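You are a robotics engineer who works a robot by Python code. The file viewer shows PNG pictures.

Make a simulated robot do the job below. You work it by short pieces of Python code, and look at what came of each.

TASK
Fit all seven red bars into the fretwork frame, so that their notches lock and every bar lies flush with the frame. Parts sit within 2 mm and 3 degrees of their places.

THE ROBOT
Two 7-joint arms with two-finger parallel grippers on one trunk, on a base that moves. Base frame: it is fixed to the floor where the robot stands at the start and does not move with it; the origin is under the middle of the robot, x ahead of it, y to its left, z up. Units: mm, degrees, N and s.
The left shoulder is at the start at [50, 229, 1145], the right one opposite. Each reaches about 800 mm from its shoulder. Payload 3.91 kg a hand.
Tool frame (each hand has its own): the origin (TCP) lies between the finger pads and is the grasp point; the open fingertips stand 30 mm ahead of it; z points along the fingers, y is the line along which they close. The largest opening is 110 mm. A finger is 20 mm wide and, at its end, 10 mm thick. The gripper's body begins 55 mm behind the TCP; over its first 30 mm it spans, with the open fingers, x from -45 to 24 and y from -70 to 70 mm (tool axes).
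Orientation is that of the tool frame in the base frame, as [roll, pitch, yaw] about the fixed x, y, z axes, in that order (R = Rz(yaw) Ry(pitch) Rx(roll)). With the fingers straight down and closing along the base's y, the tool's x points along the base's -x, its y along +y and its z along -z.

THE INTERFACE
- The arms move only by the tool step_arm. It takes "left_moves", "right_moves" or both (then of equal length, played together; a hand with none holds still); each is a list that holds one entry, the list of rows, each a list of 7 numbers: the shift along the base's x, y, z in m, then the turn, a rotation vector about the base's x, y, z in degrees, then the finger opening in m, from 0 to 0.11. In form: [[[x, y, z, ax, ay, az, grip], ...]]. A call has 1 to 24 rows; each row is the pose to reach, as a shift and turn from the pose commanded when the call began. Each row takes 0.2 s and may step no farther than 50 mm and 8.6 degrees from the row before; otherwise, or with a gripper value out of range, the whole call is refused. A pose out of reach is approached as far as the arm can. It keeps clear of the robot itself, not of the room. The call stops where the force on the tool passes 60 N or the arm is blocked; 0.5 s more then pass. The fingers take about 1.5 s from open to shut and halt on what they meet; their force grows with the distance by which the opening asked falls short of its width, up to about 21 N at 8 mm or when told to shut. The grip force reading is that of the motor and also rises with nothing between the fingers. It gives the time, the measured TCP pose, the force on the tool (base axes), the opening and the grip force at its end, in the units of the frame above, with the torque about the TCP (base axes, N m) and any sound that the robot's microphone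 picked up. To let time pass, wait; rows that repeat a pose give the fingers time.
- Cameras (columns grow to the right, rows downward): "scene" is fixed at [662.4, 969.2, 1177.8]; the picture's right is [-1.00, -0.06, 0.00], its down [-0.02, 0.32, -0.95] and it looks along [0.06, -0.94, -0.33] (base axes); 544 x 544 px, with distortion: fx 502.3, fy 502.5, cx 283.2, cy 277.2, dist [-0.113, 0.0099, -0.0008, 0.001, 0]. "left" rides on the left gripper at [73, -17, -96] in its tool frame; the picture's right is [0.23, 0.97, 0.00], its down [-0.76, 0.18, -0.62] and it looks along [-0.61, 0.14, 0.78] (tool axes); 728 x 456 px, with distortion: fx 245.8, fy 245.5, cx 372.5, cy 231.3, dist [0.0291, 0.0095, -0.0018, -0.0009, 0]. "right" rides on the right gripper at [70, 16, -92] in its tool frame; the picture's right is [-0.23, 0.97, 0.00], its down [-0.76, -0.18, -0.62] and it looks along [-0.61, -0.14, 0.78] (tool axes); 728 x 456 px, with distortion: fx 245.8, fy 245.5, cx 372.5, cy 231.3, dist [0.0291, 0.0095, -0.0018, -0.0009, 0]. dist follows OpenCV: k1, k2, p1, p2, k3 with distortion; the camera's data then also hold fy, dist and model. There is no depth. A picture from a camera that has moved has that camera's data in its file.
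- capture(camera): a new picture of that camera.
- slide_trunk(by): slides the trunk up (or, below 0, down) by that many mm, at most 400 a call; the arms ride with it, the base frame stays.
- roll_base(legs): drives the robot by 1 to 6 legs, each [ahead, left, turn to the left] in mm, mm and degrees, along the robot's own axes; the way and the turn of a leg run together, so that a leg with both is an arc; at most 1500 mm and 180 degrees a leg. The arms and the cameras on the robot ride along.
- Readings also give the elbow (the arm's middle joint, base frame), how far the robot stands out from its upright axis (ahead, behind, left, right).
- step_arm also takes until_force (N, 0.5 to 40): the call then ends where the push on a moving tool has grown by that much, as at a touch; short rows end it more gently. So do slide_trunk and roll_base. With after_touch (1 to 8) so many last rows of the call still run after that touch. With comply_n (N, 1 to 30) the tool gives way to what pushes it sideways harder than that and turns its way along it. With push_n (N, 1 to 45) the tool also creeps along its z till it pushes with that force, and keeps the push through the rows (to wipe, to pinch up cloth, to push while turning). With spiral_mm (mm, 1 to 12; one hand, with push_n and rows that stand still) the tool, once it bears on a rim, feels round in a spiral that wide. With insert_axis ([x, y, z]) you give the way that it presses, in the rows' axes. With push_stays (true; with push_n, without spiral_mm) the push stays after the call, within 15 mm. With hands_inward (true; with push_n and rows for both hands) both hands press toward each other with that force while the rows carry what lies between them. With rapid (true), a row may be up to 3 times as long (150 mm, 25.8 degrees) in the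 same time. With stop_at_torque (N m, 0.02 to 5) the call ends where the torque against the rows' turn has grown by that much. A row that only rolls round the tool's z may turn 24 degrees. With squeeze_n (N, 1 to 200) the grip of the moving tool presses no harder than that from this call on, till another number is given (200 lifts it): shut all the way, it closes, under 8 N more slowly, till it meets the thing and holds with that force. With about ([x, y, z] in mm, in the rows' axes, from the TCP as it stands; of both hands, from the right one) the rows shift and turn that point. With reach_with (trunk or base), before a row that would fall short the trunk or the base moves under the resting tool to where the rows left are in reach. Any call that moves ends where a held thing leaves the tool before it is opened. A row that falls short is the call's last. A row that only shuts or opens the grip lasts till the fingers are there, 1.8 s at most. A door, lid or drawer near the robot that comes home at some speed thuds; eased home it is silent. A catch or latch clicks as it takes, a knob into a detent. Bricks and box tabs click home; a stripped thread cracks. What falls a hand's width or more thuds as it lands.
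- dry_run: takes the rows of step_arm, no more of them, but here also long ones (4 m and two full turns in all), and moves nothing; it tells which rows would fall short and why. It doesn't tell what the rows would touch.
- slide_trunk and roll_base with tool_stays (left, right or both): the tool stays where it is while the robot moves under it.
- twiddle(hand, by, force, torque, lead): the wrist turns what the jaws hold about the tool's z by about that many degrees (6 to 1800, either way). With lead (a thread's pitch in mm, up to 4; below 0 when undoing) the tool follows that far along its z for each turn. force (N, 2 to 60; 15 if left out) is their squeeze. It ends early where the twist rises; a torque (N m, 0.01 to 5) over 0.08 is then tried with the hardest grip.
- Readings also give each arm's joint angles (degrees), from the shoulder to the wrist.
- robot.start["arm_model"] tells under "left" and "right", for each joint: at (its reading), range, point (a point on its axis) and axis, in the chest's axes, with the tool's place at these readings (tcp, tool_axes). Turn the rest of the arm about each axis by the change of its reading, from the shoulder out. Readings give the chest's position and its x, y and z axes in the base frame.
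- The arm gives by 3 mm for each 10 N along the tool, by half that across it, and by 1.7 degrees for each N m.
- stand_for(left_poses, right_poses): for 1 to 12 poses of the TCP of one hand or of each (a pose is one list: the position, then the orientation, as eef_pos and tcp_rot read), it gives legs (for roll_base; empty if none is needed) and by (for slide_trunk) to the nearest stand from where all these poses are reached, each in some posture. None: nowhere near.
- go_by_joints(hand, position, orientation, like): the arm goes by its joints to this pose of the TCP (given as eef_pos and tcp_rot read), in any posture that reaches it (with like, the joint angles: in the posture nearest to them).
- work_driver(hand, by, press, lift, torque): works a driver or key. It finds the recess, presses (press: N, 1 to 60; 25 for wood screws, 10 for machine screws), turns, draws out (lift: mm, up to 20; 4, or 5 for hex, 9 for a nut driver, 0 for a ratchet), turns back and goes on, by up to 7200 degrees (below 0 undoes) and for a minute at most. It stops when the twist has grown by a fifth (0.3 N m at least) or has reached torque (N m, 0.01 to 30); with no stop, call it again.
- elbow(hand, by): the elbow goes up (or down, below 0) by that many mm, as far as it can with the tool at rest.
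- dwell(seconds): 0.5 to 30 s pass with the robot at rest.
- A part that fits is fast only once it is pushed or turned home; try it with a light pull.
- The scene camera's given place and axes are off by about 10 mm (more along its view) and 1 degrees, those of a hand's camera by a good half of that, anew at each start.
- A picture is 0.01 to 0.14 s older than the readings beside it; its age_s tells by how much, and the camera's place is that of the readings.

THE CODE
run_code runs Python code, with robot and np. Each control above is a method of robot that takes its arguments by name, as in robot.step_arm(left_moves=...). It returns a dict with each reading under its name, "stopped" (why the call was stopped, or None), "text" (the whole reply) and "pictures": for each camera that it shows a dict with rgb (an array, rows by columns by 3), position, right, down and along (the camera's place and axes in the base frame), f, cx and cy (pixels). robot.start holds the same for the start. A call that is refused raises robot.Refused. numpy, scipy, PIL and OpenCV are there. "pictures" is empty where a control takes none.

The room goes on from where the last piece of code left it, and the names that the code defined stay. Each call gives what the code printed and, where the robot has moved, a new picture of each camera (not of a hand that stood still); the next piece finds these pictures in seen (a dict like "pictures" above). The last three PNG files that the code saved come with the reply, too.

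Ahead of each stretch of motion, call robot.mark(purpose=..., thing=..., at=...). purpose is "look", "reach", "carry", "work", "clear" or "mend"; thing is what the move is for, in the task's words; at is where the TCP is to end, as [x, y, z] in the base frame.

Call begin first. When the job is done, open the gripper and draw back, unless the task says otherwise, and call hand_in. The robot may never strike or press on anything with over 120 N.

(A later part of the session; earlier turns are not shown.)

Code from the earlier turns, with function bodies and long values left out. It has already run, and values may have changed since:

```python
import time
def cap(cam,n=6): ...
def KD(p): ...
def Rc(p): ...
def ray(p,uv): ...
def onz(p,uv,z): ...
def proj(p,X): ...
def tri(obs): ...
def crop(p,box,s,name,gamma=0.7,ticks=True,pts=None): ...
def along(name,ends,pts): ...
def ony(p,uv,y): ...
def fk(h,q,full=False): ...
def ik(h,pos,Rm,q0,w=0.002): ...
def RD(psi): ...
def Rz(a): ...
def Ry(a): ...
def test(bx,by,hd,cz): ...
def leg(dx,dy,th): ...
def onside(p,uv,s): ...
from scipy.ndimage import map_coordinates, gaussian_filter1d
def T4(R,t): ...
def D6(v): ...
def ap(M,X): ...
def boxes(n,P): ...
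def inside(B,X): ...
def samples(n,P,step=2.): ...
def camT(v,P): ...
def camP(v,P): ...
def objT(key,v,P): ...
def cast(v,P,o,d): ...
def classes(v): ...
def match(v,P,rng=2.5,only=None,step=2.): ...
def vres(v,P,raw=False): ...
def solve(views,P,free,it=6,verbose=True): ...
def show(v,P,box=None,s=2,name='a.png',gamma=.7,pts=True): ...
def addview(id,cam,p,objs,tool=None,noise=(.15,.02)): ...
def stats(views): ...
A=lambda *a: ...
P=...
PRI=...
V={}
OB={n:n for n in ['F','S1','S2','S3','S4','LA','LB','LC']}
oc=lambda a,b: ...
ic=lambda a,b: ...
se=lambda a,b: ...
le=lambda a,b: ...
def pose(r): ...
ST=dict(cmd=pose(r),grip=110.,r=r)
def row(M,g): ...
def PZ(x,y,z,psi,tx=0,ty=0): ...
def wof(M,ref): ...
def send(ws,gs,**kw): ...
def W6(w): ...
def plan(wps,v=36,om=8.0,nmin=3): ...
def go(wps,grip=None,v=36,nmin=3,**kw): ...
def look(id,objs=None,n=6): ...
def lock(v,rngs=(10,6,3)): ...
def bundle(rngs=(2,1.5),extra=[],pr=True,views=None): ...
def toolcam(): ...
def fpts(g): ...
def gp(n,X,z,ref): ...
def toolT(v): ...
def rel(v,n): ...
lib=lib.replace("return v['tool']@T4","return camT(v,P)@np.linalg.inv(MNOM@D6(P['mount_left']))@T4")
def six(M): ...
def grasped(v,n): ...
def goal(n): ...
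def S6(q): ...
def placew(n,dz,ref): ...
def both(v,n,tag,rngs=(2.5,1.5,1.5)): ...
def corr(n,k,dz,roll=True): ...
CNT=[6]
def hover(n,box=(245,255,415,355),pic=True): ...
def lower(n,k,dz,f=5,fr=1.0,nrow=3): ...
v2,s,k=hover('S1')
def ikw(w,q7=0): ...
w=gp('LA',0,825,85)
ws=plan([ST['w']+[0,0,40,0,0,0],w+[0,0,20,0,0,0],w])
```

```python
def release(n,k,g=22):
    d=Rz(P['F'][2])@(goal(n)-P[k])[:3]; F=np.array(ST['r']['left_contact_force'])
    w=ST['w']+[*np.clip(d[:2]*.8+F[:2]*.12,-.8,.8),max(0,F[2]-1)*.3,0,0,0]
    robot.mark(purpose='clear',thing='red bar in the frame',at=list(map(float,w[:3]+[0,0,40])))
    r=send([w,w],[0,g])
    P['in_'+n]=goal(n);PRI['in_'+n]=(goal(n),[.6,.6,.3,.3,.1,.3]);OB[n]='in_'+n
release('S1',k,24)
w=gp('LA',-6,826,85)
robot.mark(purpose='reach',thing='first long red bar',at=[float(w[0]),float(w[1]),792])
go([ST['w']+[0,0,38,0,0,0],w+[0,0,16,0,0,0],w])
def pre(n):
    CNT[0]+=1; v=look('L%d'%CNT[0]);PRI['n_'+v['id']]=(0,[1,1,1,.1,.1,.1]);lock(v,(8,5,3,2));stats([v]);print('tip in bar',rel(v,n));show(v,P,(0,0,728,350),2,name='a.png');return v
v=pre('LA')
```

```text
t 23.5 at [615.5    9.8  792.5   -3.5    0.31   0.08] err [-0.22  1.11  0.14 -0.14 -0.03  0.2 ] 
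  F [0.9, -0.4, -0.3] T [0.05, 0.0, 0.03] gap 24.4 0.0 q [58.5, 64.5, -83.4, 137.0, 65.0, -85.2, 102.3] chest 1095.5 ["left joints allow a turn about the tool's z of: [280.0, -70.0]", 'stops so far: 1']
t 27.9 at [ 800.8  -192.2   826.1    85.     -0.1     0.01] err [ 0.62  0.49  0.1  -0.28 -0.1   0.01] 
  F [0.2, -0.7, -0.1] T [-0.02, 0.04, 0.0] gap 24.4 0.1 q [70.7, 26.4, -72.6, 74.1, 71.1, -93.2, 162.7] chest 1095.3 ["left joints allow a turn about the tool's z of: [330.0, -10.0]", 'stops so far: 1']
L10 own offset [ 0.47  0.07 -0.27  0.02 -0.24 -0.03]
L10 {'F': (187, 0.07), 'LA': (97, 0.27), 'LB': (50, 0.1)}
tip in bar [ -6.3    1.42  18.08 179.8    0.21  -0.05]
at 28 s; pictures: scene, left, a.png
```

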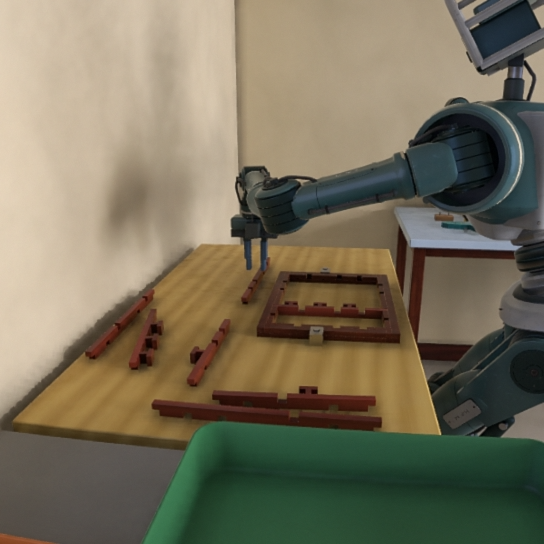

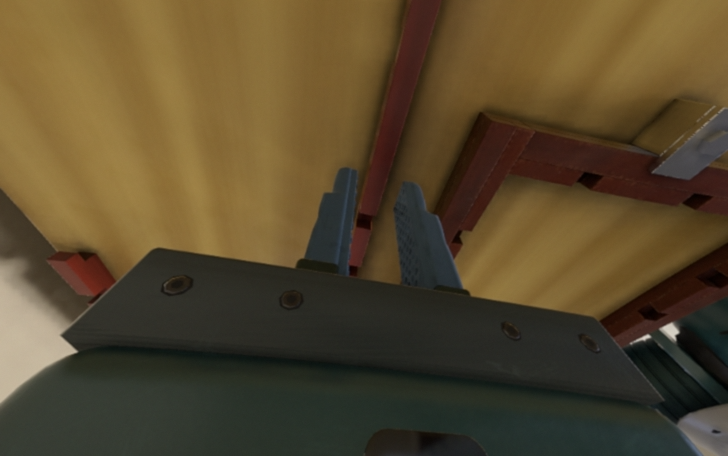

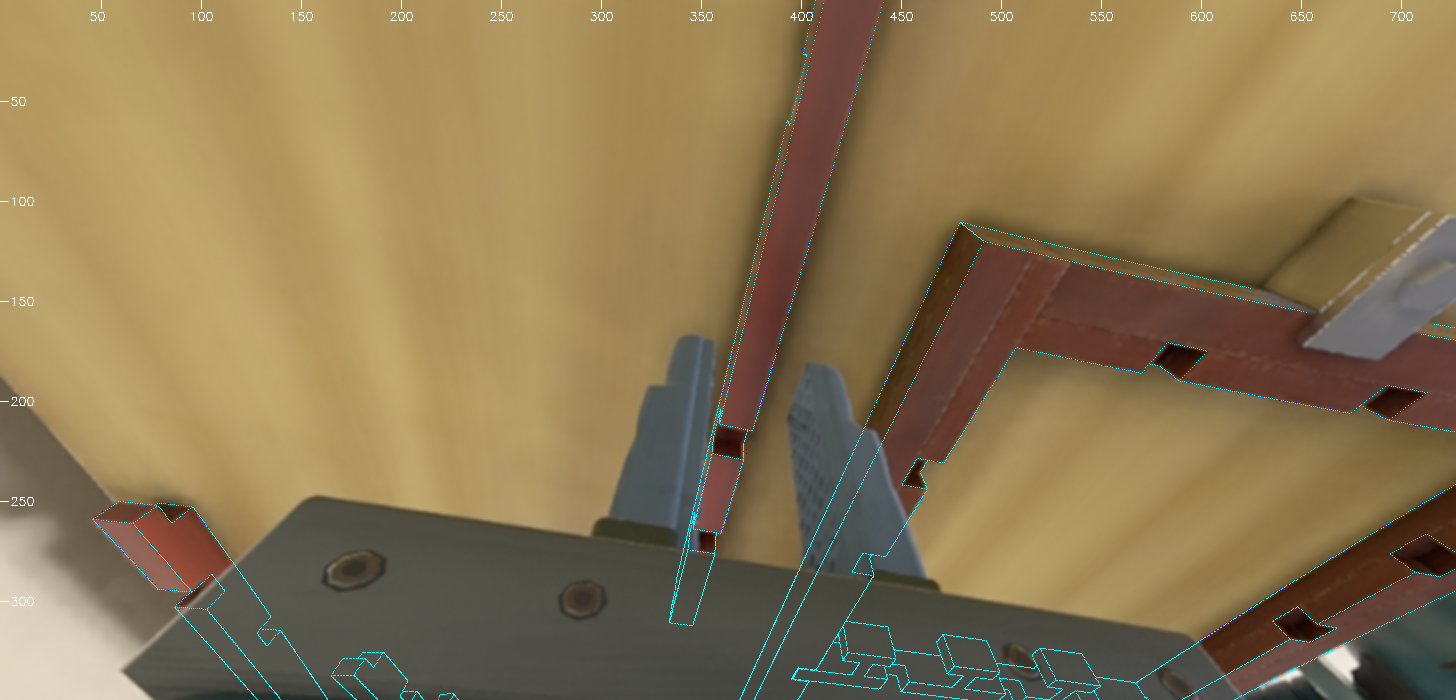

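```python
lib=lib.replace("        k&=fa(mg*1.5)==0\n","""        k&=fa(mg*1.5)==0
        if v['cam']!='scene': k&=np.abs((((Xw-o)/dist[:,None])*M[:3,:3].T[np.clip((fa(-.3)-1)%4,0,2)]).sum(1))>.22
""")
lib+=r'''
match0=match
def match(v,P,rng=2.5,only=None,step=2.):
    match0(v,P,rng,only,step)
    if v['cam']=='scene': return
    p=camP(v,P);o=p['position'];img=v['p']['avg'];Hh,W=img.shape[:2];rng=min(rng,3)
    for n,key in v['objs'].items():
        if (only and n not in only) or n=='F': continue
        I,Fr,Aa,X=samples(n,P,1.5); cs=P['xs'] if n[0]=='S' else P['ys']
        k=(Aa==1)&(X[:,2]>-.01)&(np.abs(X[:,1])<3.5)&(np.abs(X[:,:1]-cs).min(1)<8)
        if not k.any(): continue
        I,Fr,X=I[k],Fr[k],X[k];M=objT(key,v,P);Xw=ap(M,X);dist=np.linalg.norm(Xw-o,axis=1);uv=proj(p,Xw)
        outw=(2*Fr[:,:1]-1)*M[:3,0]; X2=Xw+outw*4; d2=np.linalg.norm(X2-o,axis=1)
        k=((Xw-o)@p['along']>.4*dist)&(uv[:,0]>7)&(uv[:,0]<W-8)&(uv[:,1]>7)&(uv[:,1]<Hh-8)&(cast(v,P,o,(Xw-o)/dist[:,None])[0]>dist-.3)&(cast(v,P,o,(X2-o)/d2[:,None])[0]>d2+2)
        tg=proj(p,Xw+M[:3,1]*.1)-uv;sc=np.linalg.norm(tg,axis=1)*10;tg/=np.linalg.norm(tg,axis=1)[:,None];nr=np.c_[-tg[:,1],tg[:,0]];ww=((proj(p,X2)-uv)*nr).sum(1);nr*=np.sign(ww)[:,None];k&=np.abs(ww)>2.2
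        if not k.any(): continue
        I,Fr,uv,tg,nr,sc=[z[k] for z in (I,Fr,uv,tg,nr,sc)]
        s=np.arange(-rng-2,rng+2.01,.1);Q=uv[:,None]+s[None,:,None]*nr[:,None]
        if 'spl2' not in v:
            from scipy.ndimage import spline_filter; v['spl2']=spline_filter(img@[.299,.587,.114])
        pr=-map_coordinates(v['spl2'],[Q[...,1],Q[...,0]],order=3,prefilter=False,mode='nearest')
        g=gaussian_filter1d(pr,5,axis=1,order=1)*10;g[:,:20]=0;g[:,-20:]=0;j=g.argmax(1);gm=g.max(1);q=uv+s[j][:,None]*nr
        k=(j>20)&(j<len(s)-21)&(gm>2.5)
        for a in (-3,3):
            for l in (-2,2):
                z=np.round(q+a*nr+l*tg).astype(int);z=img[np.clip(z[:,1],0,Hh-1),np.clip(z[:,0],0,W-1)];k&=z[:,0]>1.25*z[:,1]
        if not k.any(): continue
        m=dict(I=I[k],Fr=Fr[k],q=(q-nr*P['bias_'+v['cam']][0])[k],nr=nr[k],w=np.sqrt(np.clip(sc[k]*1.5/3,0,1))*np.clip(gm[k]/8,.3,1))
        old=v['m'].get(n); v['m'][n]=m if old is None else {a:np.concatenate([old[a],m[a]]) for a in m}
'''
exec(lib)
for kk in ('n_L1','n_L2','n_L3','n_L4','n_L5','n_L6'): PRI[kk]=(0,[1,1,1,.1,.1,.1])
t=time.time();sd=bundle();stats(V.values());print(time.time()-t,'tip in bar',rel(v,'LA'))
def grip(v,n,X,depth=15.5,dy=0):
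    t=rel(v,n); d=Rz(P[n][2])@(A(X,dy,-depth)-t[:3]); w=ST['w']+[*d,-((t[3]+90)%180-90),0,0]
    r=go([w],v=14,until_force=8)
    if r['stopped']: return None
    send([ST['w']],[0]); CNT[0]+=1; v=look('L%d'%CNT[0]);PRI['n_'+v['id']]=(0,[1,1,1,.1,.1,.1]);PRI[n+'g']=(P[n].copy(),[1,1,1]);grasped(v,n);show(v,P,(0,0,728,350),2,name='a.png');return v
v=grip(v,'LA',-9)
```

```text
shape [108.01 149.87  25.71  19.35  10.52  13.56  11.81 235.6  319.49  10.47  12.89   9.84   7.4   13.61  27.48   8.46] 
xs [-66.1  -15.99  58.15] [0.15 0.1  0.17]
ys [-96.   -41.95  57.73 107.84] [0.2  0.13 0.19 0.26]
tx [-40.95  21.11  82.89] [0.13 0.11 0.21]
ztop [777.26] [0.51]
mount_scene [-4.42 14.18 -3.53  0.44  0.12  0.32] [1.97 0.75 2.89 0.21 0.17 0.04]
mount_left [-3.6   0.33  4.04 -1.02  0.49 -0.42] [0.3  0.35 0.43 0.07 0.07 0.08]
mount_right [  1.08  -2.09 -13.14   0.27   0.07   0.08] [2.87 2.59 3.02 0.17 0.25 0.23]
intr_scene [-0.65 -2.03  0.52 -0.06 -0.02] [1.02 1.22 1.8  0.44 0.49]
intr_left [ 1.29 -0.36  0.33  0.04  0.53] [0.39 0.09 0.47 0.04 0.28]
intr_right [ 0.85 -0.05 -1.21  0.11 -0.09] [1.02 1.05 0.97 0.31 0.44]
bias_scene [0.13] [0.02]
bias_left [0.22] [0.02]
bias_right [0.16] [0.03]
F [622.81 -50.32  -3.72] [0.42 0.42 0.1 ]
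LA [ 799.26 -198.89  -94.66] [0.4  0.43 0.1 ]
LB [1039.33   77.15  -92.71] [0.79 0.73 0.11]
LC [728.28 393.13  -4.67] [0.98 1.   0.12]
S1 [ 890.44 -206.07 -108.89] [0.49 0.49 0.1 ]
S1g [ 891.46 -206.67 -109.45] [0.49 0.5  0.11]
S2 [838.72 196.79  85.26] [0.7  0.69 0.1 ]
S3 [689.18 351.47 179.08] [0.9  0.93 0.12]
S4 [974.43 151.48  98.41] [0.77 0.74 0.11]
h_S1 [  9.74   0.13 -15.53  -0.27  -0.05  -0.23] [0.29 0.25 0.35 0.16 0.1  0.1 ]
in_S1 [ 0.   57.89  0.    0.    0.    0.  ] [0.6 0.6 0.3 0.3 0.1 0.3]
n_L0 [-0.91  0.16 -0.03 -0.09 -0.02  0.04] 
n_R0 [-2.3   1.18 -0.19  0.03 -0.03  0.02] 
n_L1 [-1.52 -0.86 -0.69  0.13 -0.05  0.09] 
n_R1 [-1.96  3.34  0.68  0.01  0.05 -0.05] 
n_L2 [-1.27 -0.17 -0.03 -0.06 -0.02 -0.05] 
n_L3 [ 0.1   1.02  0.12  0.02 -0.01  0.09] 
n_G [-0.21  0.15  0.18 -0.   -0.   -0.  ] 
n_L4 [ 0.6   0.04 -0.14  0.02 -0.03  0.01] 
n_L5 [-0.06  0.15  0.26 -0.04 -0.06 -0.  ] 
n_L6 [-0.45  0.52  0.55 -0.02  0.02 -0.  ] 
n_L7 [ 0.71 -0.73 -0.63 -0.03 -0.   -0.01] 
n_L8 [ 1.05 -0.62  0.73  0.01  0.05  0.02] 
n_L9 [ 0.85  0.98  0.08  0.07 -0.01 -0.06] 
n_L10 [ 0.11 -0.63 -0.11  0.05 -0.15 -0.05] 
S0 {'F': (759, 0.13), 'S1': (137, 0.14), 'S2': (185, 0.06), 'S3': (187, 0.14), 'S4': (179, 0.07), 'LA': (225, 0.14), 'LB': (224, 0.07), 'LC': (159, 0.07)}
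L0 {'F': (635, 0.08), 'S1': (40, 0.13), 'S3': (131, 0.08), 'LA': (110, 0.08), 'LC': (158, 0.18)}
R0 {'F': (475, 0.06), 'S2': (173, 0.07), 'S4': (100, 0.14), 'LB': (15, 0.05)}
L1 {'F': (334, 0.09), 'S1': (193, 0.1), 'S2': (227, 0.08), 'S4': (161, 0.08), 'LA': (223, 0.22), 'LB': (179, 0.18)}
R1 {'F': (230, 0.07), 'S1': (94, 0.07), 'LA': (134, 0.07)}
L2 {'F': (416, 0.12), 'S1': (205, 0.08), 'S2': (193, 0.07), 'S4': (161, 0.07), 'LA': (222, 0.13), 'LB': (182, 0.18)}
L3 {'F': (205, 0.11), 'S1': (258, 0.12), 'LA': (96, 0.21), 'LB': (32, 0.18)}
G {}
L4 {'F': (153, 0.08), 'S1': (130, 0.12), 'LA': (164, 0.08)}
L5 {'F': (87, 0.07), 'S1': (100, 0.12), 'LA': (128, 0.08)}
L6 {'F': (403, 0.08), 'S1': (96, 0.08), 'S3': (68, 0.09), 'LA': (87, 0.07), 'LC': (1, 0.02)}
L7 {'F': (210, 0.08), 'S1': (103, 0.11), 'S3': (47, 0.03), 'LA': (44, 0.13)}
L8 {'F': (177, 0.07), 'S1': (105, 0.11), 'S3': (42, 0.02), 'LA': (37, 0.16)}
L9 {'F': (146, 0.09), 'S1': (98, 0.13), 'S3': (31, 0.02), 'LA': (33, 0.13)}
L10 {'F': (187, 0.08), 'LA': (89, 0.17), 'LB': (50, 0.14)}
14.706950664520264 tip in bar [ -5.87   1.36  18.34 179.72   0.13  -0.03]
t 29.8 at [ 800.5  -188.7   791.8    85.6     0.1    -0.01] err [ 1.43  0.76 -0.36  0.04  0.1  -0.01] 
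  F [0.3, -0.1, 0.9] T [0.03, 0.0, -0.01] gap 24.4 0.1 q [67.5, 26.3, -73.3, 72.8, 68.9, -89.9, 162.3] chest 1095.3 ["left joints allow a turn about the tool's z of: [330.0, -10.0]", 'stops so far: 1']
t 30.6 at [ 800.5  -188.5   791.7    85.6     0.1    -0.01] err [ 1.43  0.96 -0.46  0.04  0.1  -0.01] 
  F [0.0, 0.0, 0.0] T [0.02, -0.04, 0.03] gap 11.0 20.7 q [67.5, 26.3, -73.3, 72.8, 68.9, -89.9, 162.3] chest 1095.3 ['left_mean force: [0.0, 0.25, -0.11]', 'right_mean force: [-0.12, -0.13, -0.2]', "left joints allow a turn about the tool's z of: [330.0, -10.0]", 'stops so far: 1']
L11 {'F': (166, 0.08), 'LA': (31, 0.24), 'LB': (61, 0.17)}
moved [ 0.13 -0.01  0.07] in hand [ -9.67   0.2  -14.11  -0.15  -0.16 179.89] n [-0.49 -0.53 -0.25  0.12 -0.03  0.03]
at 31 s; pictures: scene, left, a.png
```

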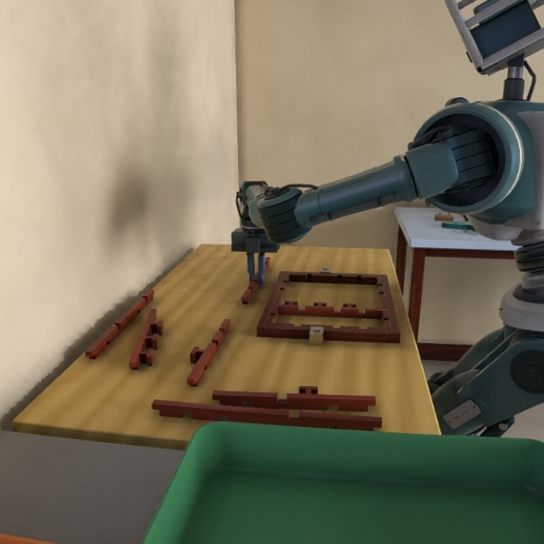

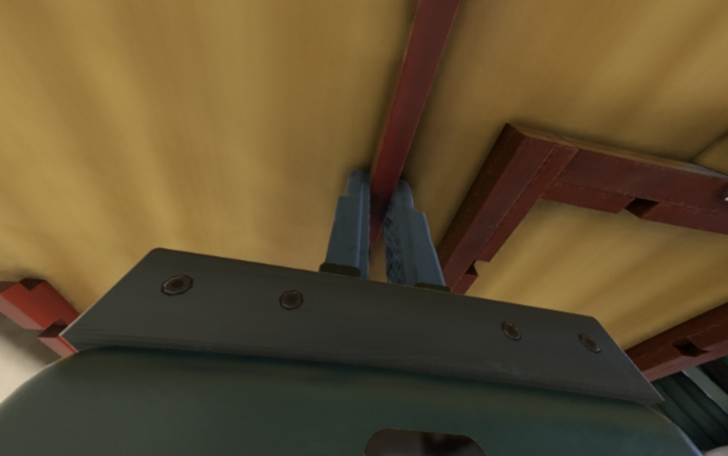

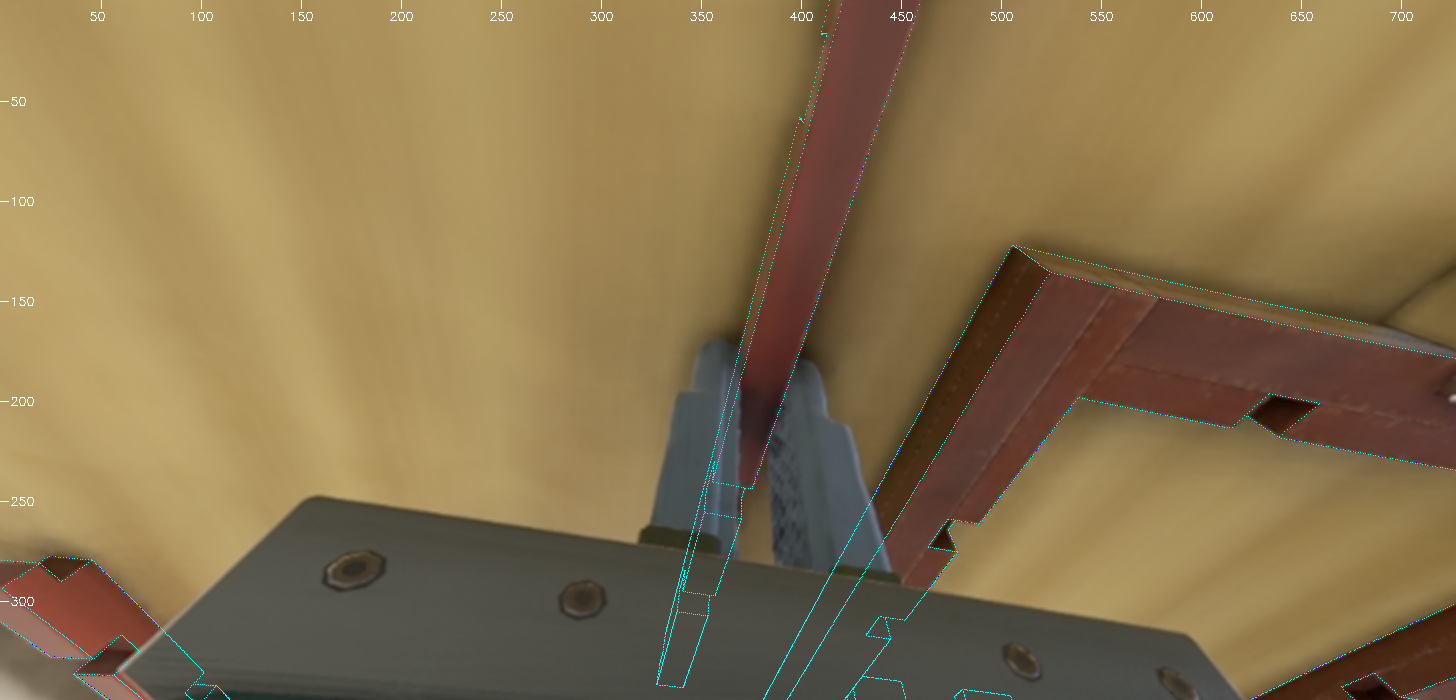

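```python
def carry(n,ref,dz=45,via=None,lift=45):
    w=placew(n,dz,ref); w0=ST['w'].copy(); w[4:]=0
    robot.mark(purpose='carry',thing=('short' if n[0]=='S' else 'long')+' red bar',at=list(map(float,placew(n,0,ref)[:3])))
    mid=(w0+w)/2; mid[2]=865
    if via is not None: mid[:len(via)]=via
    return go([w0+[0,0,lift,0,0,0],mid,w])
carry('LA',-94)
v2,s,k=hover('LA',box=(245,235,415,355))
show(v2,P,(340,0,480,280),5,name='c.png')
```

```text
t 34.1 at [ 742.4 -129.6  865.8    0.6    0.3    0.1] err [-0.21  0.19  0.84  0.04  0.3   0.1 ] 
  F [0.1, 0.2, 0.4] T [0.0, 0.02, 0.01] gap 11.0 21.2 q [73.4, 40.4, -75.1, 99.9, 78.4, -96.2, 90.9] chest 1095.0 ["left joints allow a turn about the tool's z of: [260.0, -80.0]", 'stops so far: 1']
t 37.7 at [680.   -63.1  836.4  -93.5   -0.09   0.11] err [-0.07  0.59  0.    0.11 -0.09  0.11] 
  F [-0.2, 0.2, 0.3] T [0.0, -0.02, -0.02] gap 11.0 20.3 q [71.6, 53.0, -82.2, 120.4, 77.1, -89.4, 6.2] chest 1095.5 ["left joints allow a turn about the tool's z of: [180.0, -170.0]", 'stops so far: 1']
L12 {'F': (273, 0.08), 'S1': (81, 0.13), 'LA': (23, 0.08)}
sL12 {'LA': (97, 0.17)}
bar - goal [ 1.54  0.28 45.21  0.53 -0.11 -0.01] sd [0.4  1.96 1.69 0.44 0.91 0.22] 
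hand only  [ 1.91  0.1  45.01  0.    0.01 -0.02] 
in hand [ -9.84  -0.12 -13.94   0.4   -0.28 179.9 ]
n [ 1.6   0.09 -1.04  0.03  0.02  0.  ]
at 38 s; pictures: scene, left, a.png, b.png, c.png
```

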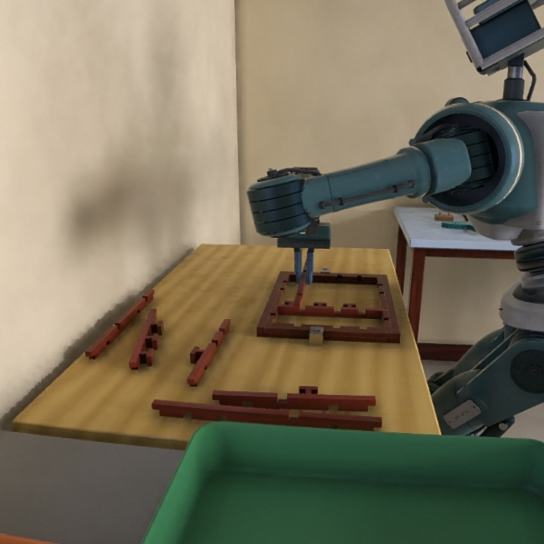

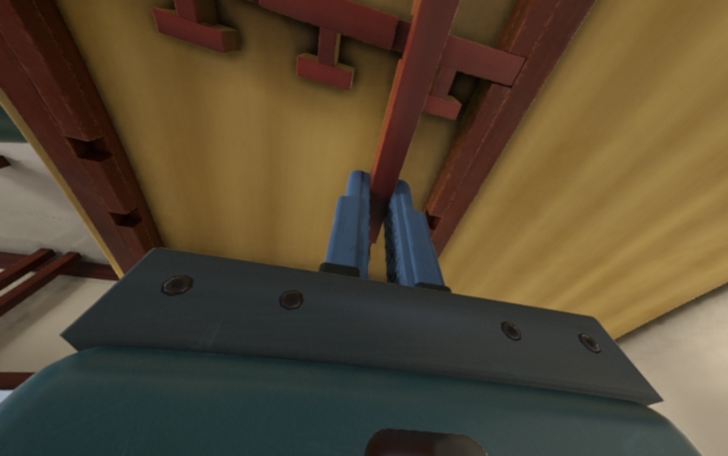

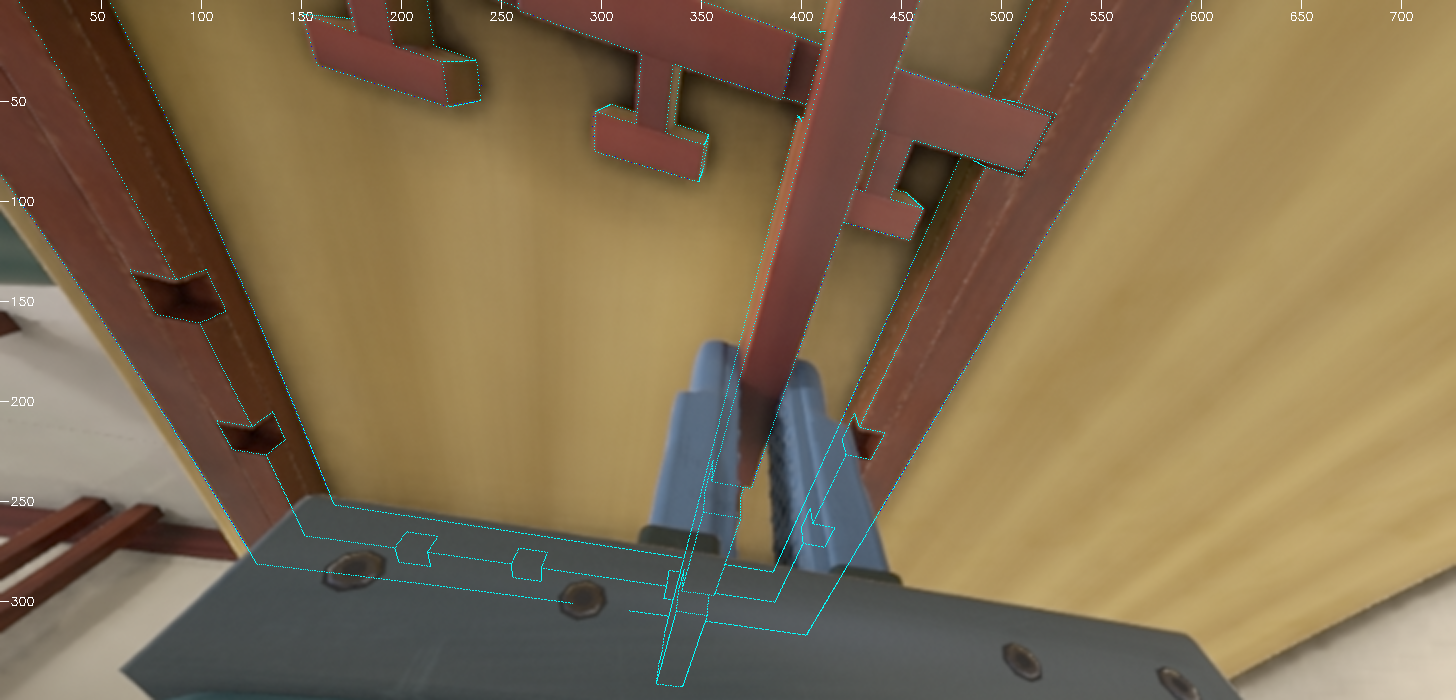

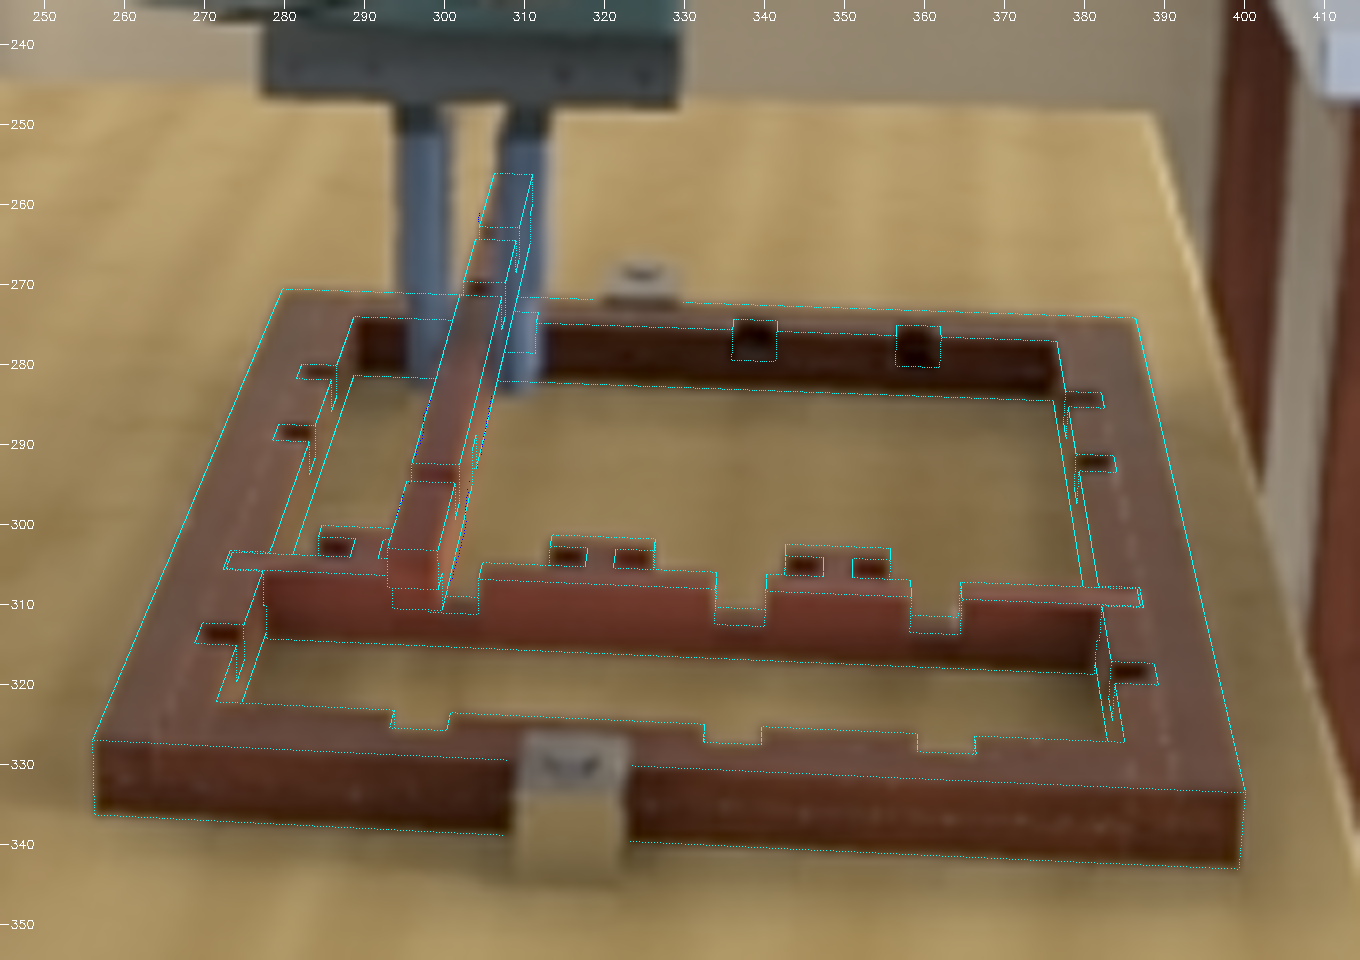

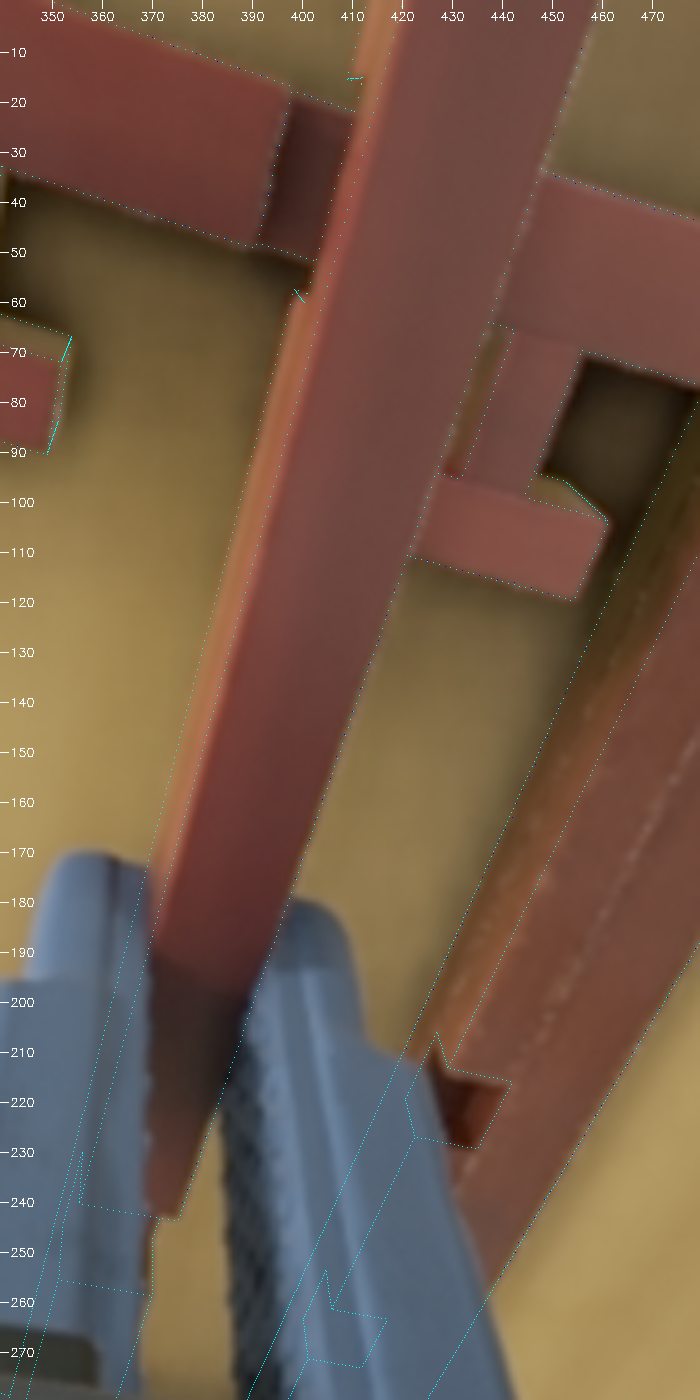

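```python
lib=lib.replace(".sum(1))>.22",".sum(1))>(.05 if key[:2] in ('h_','a_') else .22)");exec(lib)
def both(v,n,tag,rngs=(2,1.5)):
    ins=[x for x in v['objs'].values() if x[:3]=='in_']
    for g in rngs: match(v,P,g);solve([v],P,['n_'+v['id'],'h_'+n],it=8)
    k='a_'+n+tag; P[k]=six(np.linalg.inv(objT('F',v,P))@objT(v['objs'][n],v,P)); PRI[k]=(P[k].copy(),[.2,.2,.3,.1,.1,.07])
    ob=dict(v['objs']);ob[n]=k; v2=dict(v);v2['objs']=ob;v2['m']={}
    s=dict(id='s'+v['id'],cam='scene',p=cap('scene',8),objs=ob,strict=False)
    for g in rngs:
        match(v2,P,g);match(s,P,g,only=[n]);sd=solve([v2,s],P,[k,'n_'+v['id']],it=8)
    stats([v2,s]);print('bar - goal',P[k]-goal(n),'sd',sd[k],'\nhand only ',PRI[k][0]-goal(n),'\nin hand',P['h_'+n],'cam sd',sd['n_'+v['id']])
    return v2,s,k
PRI['h_LA']=(A(-9.67,.15,-14.11,.1,-.16,179.85),[.2,.15,.2,.2,.1,.1])
v=V['L12'];match(v,P,2);sd=solve([v],P,['n_L12','in_S1']);print('S1 in frame',P['in_S1']-goal('S1'),sd['in_S1'])
v2,s,k=both(v,'LA','x')
go([corr('LA',k,23,roll=False)],v=12)
v2,s,k=hover('LA',box=(245,235,415,355))
```

```text
S1 in frame [ 0.05  0.13  0.07  0.08 -0.05 -0.06] [0.11 0.51 0.14 0.24 0.08 0.03]
L12 {'F': (274, 0.08), 'S1': (81, 0.12), 'LA': (50, 0.18)}
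sL12 {'LA': (91, 0.16)}
bar - goal [ 1.61  0.02 45.05  0.5  -0.04  0.01] sd [0.08 0.2  0.24 0.09 0.1  0.05] 
hand only  [ 1.64  0.01 45.    0.46 -0.02 -0.02] 
in hand [ -9.67  -0.06 -14.1    0.32  -0.18 179.92] cam sd [0.12 0.07 0.05 0.03 0.03 0.01]
t 38.7 at [678.4  -63.7  814.5  -93.4   -0.09   0.11] err [-0.06 -0.11  0.14  0.22 -0.06  0.1 ] 
  F [0.0, 0.6, -1.0] T [-0.01, -0.03, 0.0] gap 11.0 21.2 q [69.1, 52.5, -83.6, 119.7, 74.0, -87.2, 6.4] chest 1095.5 ["left joints allow a turn about the tool's z of: [180.0, -170.0]", 'stops so far: 1']
L13 {'F': (214, 0.12), 'S1': (74, 0.21), 'LA': (48, 0.18)}
sL13 {'LA': (52, 0.3)}
bar - goal [-0.79 -0.21 22.96  0.73 -0.11  0.11] sd [0.07 0.2  0.23 0.09 0.09 0.05] 
hand only  [-0.78 -0.23 22.78  0.66 -0.1   0.12] 
in hand [ -9.67  -0.11 -14.01   0.59  -0.19 179.9 ] cam sd [0.13 0.06 0.04 0.03 0.03 0.01]
n [ 0.53 -0.88 -0.44  0.08  0.09  0.04]
at 39 s; pictures: scene, left, a.png, b.png
```

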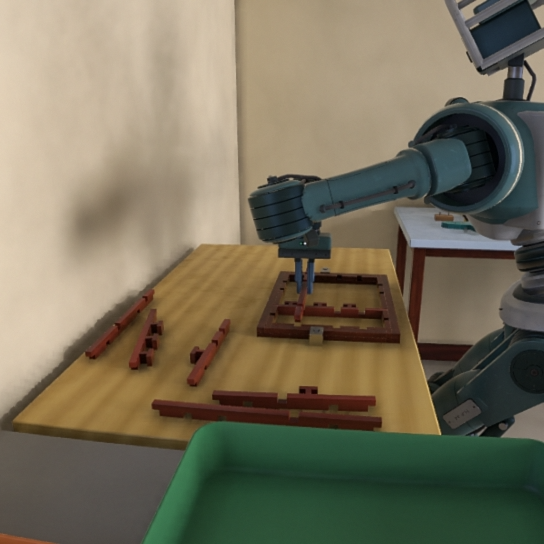

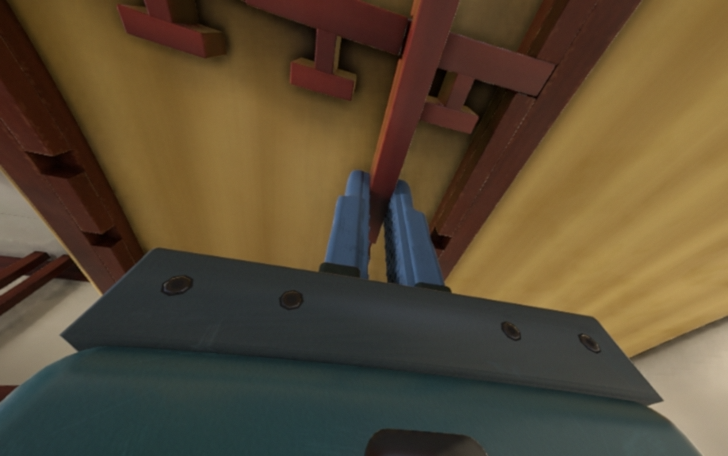

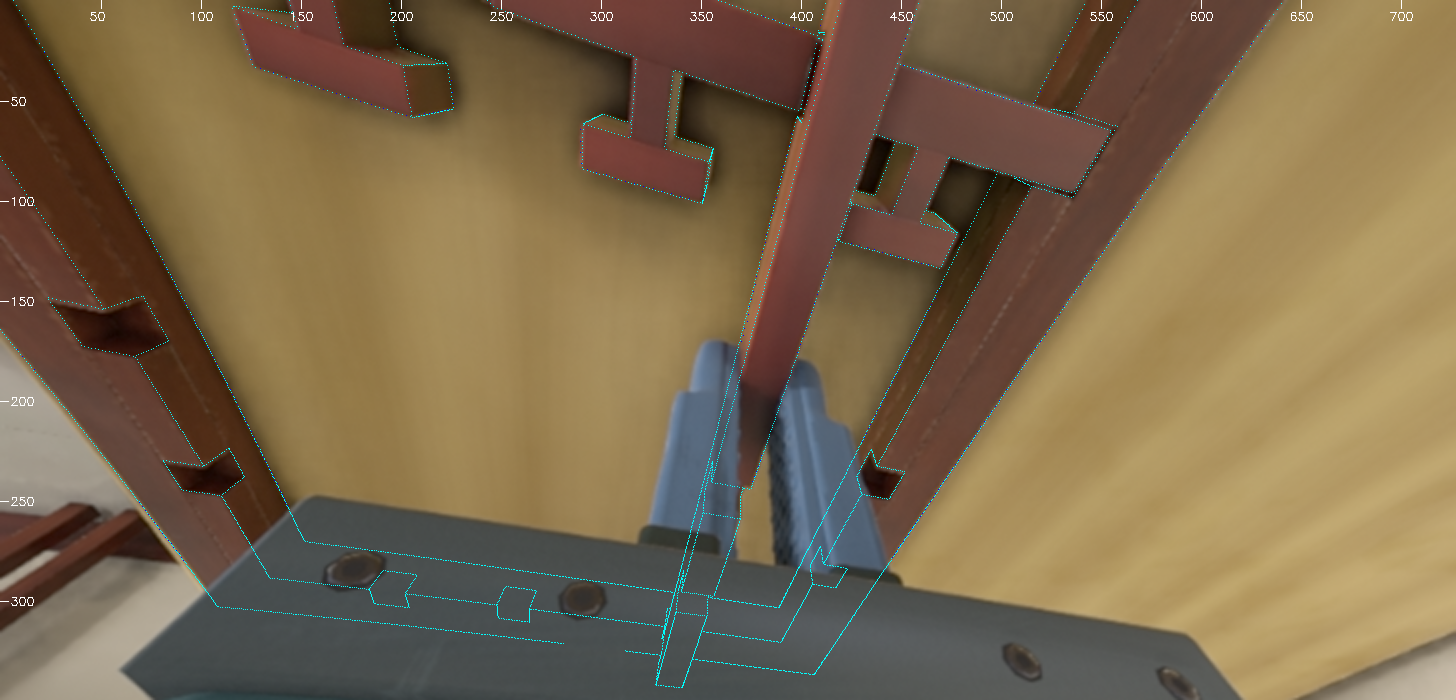

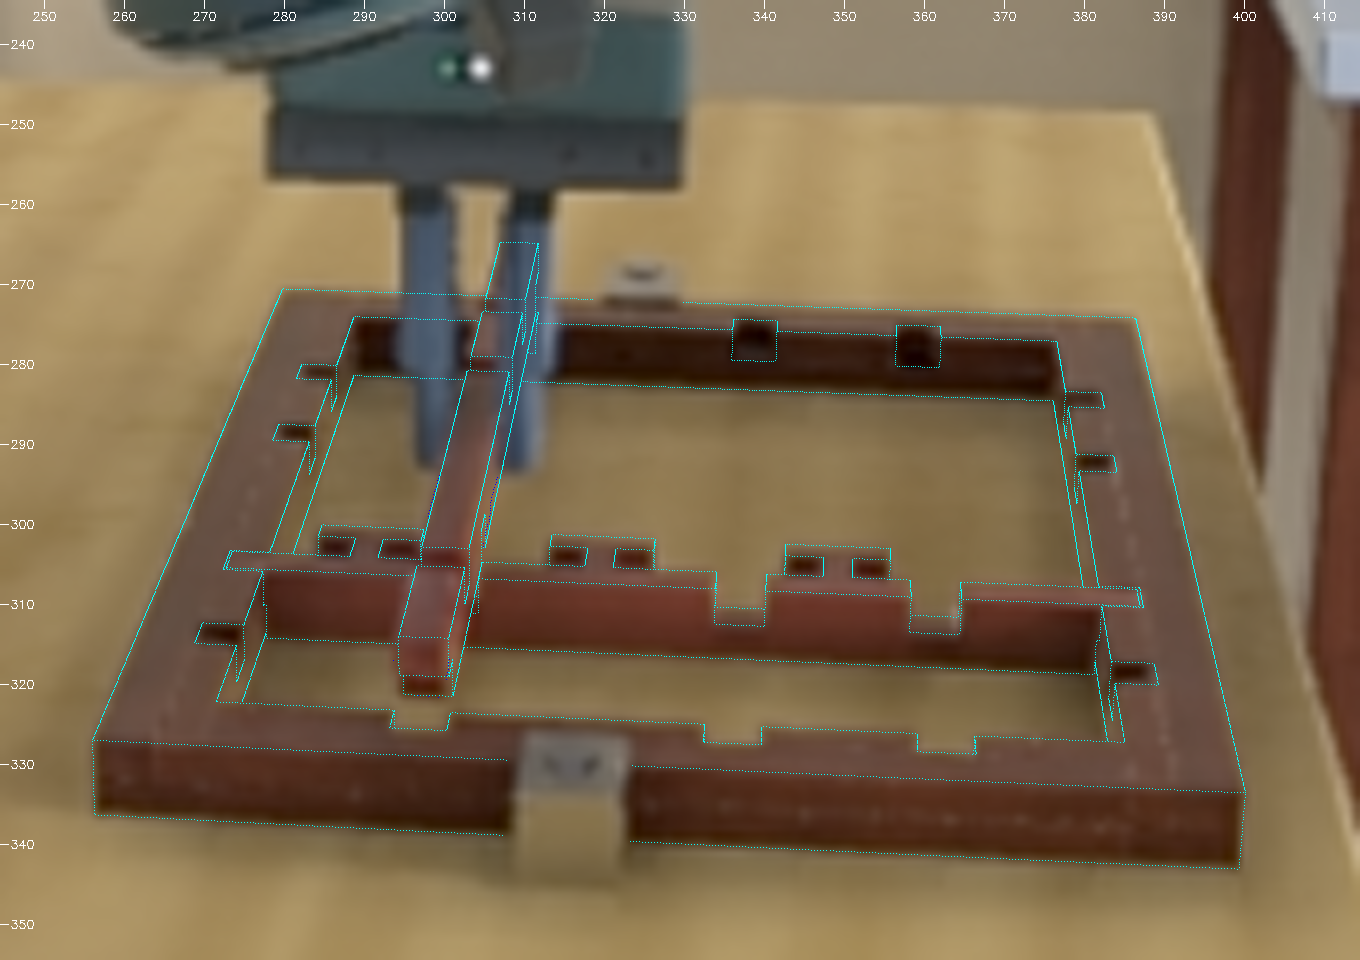

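```python
lower('LA',k,12.5,fr=.8)
v2,s,k=hover('LA',box=(245,235,415,355),pic=False)
```

```text
t 39.9 at [679.6  -63.1  803.5  -93.4   -0.09   0.11] err [ 0.51  0.35 -0.41  0.3   0.03  0.1 ] 
  F [0.2, 0.0, -0.8] T [0.01, 0.02, 0.0] gap 11.0 21.1 q [68.0, 52.5, -84.2, 119.0, 72.7, -86.1, 5.9] chest 1095.5 ["left joints allow a turn about the tool's z of: [180.0, -170.0]", 'stops so far: 1']
L14 {'F': (180, 0.08), 'S1': (78, 0.15), 'LA': (37, 0.13)}
sL14 {'LA': (34, 0.37)}
bar - goal [-0.08  0.7  12.91  0.94 -0.09  0.06] sd [0.08 0.2  0.25 0.09 0.1  0.05] 
hand only  [ 0.02  0.7  12.48  0.8  -0.07  0.08] 
in hand [ -9.67  -0.15 -13.98   0.68  -0.19 179.86] cam sd [0.12 0.06 0.04 0.03 0.03 0.01]
n [ 2.09  0.04  0.32 -0.   -0.07  0.04]
at 40 s; pictures: scene, left
```

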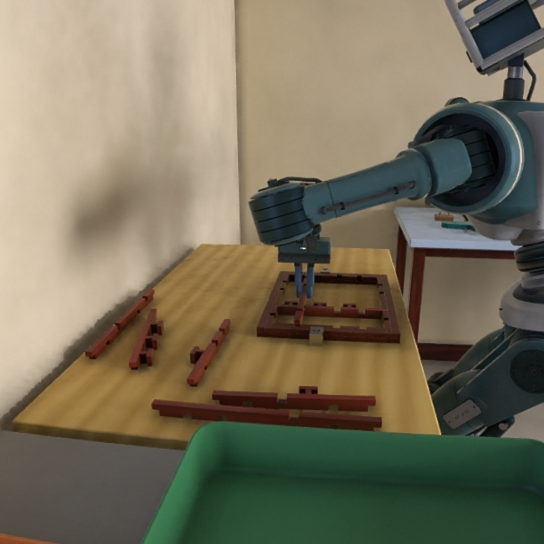

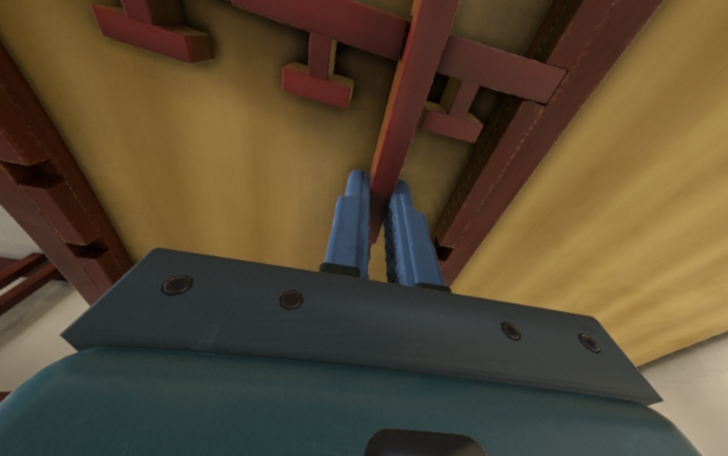

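```python
lower('LA',k,-1.0,f=6,fr=.7,nrow=7)
v2,s,k=hover('LA',box=(245,235,415,355))
```

```text
t 41.9 at [680.1  -63.5  791.6  -93.4   -0.1    0.01] err [ 0.99  0.42  1.59  0.35  0.09 -0.01] 
  F [-0.3, 1.1, 5.4] T [0.06, 0.03, -0.01] gap 11.0 20.7 q [66.7, 51.9, -84.9, 118.0, 71.1, -84.9, 5.8] chest 1095.6 ["left joints allow a turn about the tool's z of: [180.0, -170.0]", 'stops so far: 1']
L15 {'F': (136, 0.07), 'S1': (74, 0.12), 'LA': (19, 0.14)}
sL15 {'LA': (21, 0.54)}
bar - goal [-0.08 -0.6   0.17  0.16 -0.08  0.02] sd [0.09 0.2  0.28 0.1  0.1  0.05] 
hand only  [-0.06 -0.6   0.17  0.16 -0.07  0.03] 
in hand [ -9.67  -0.05 -14.2    0.11  -0.16 179.86] cam sd [0.11 0.05 0.03 0.03 0.03 0.01]
n [ 0.83 -0.99 -0.25  0.03 -0.   -0.07]
at 42 s; pictures: scene, left, a.png, b.png
```

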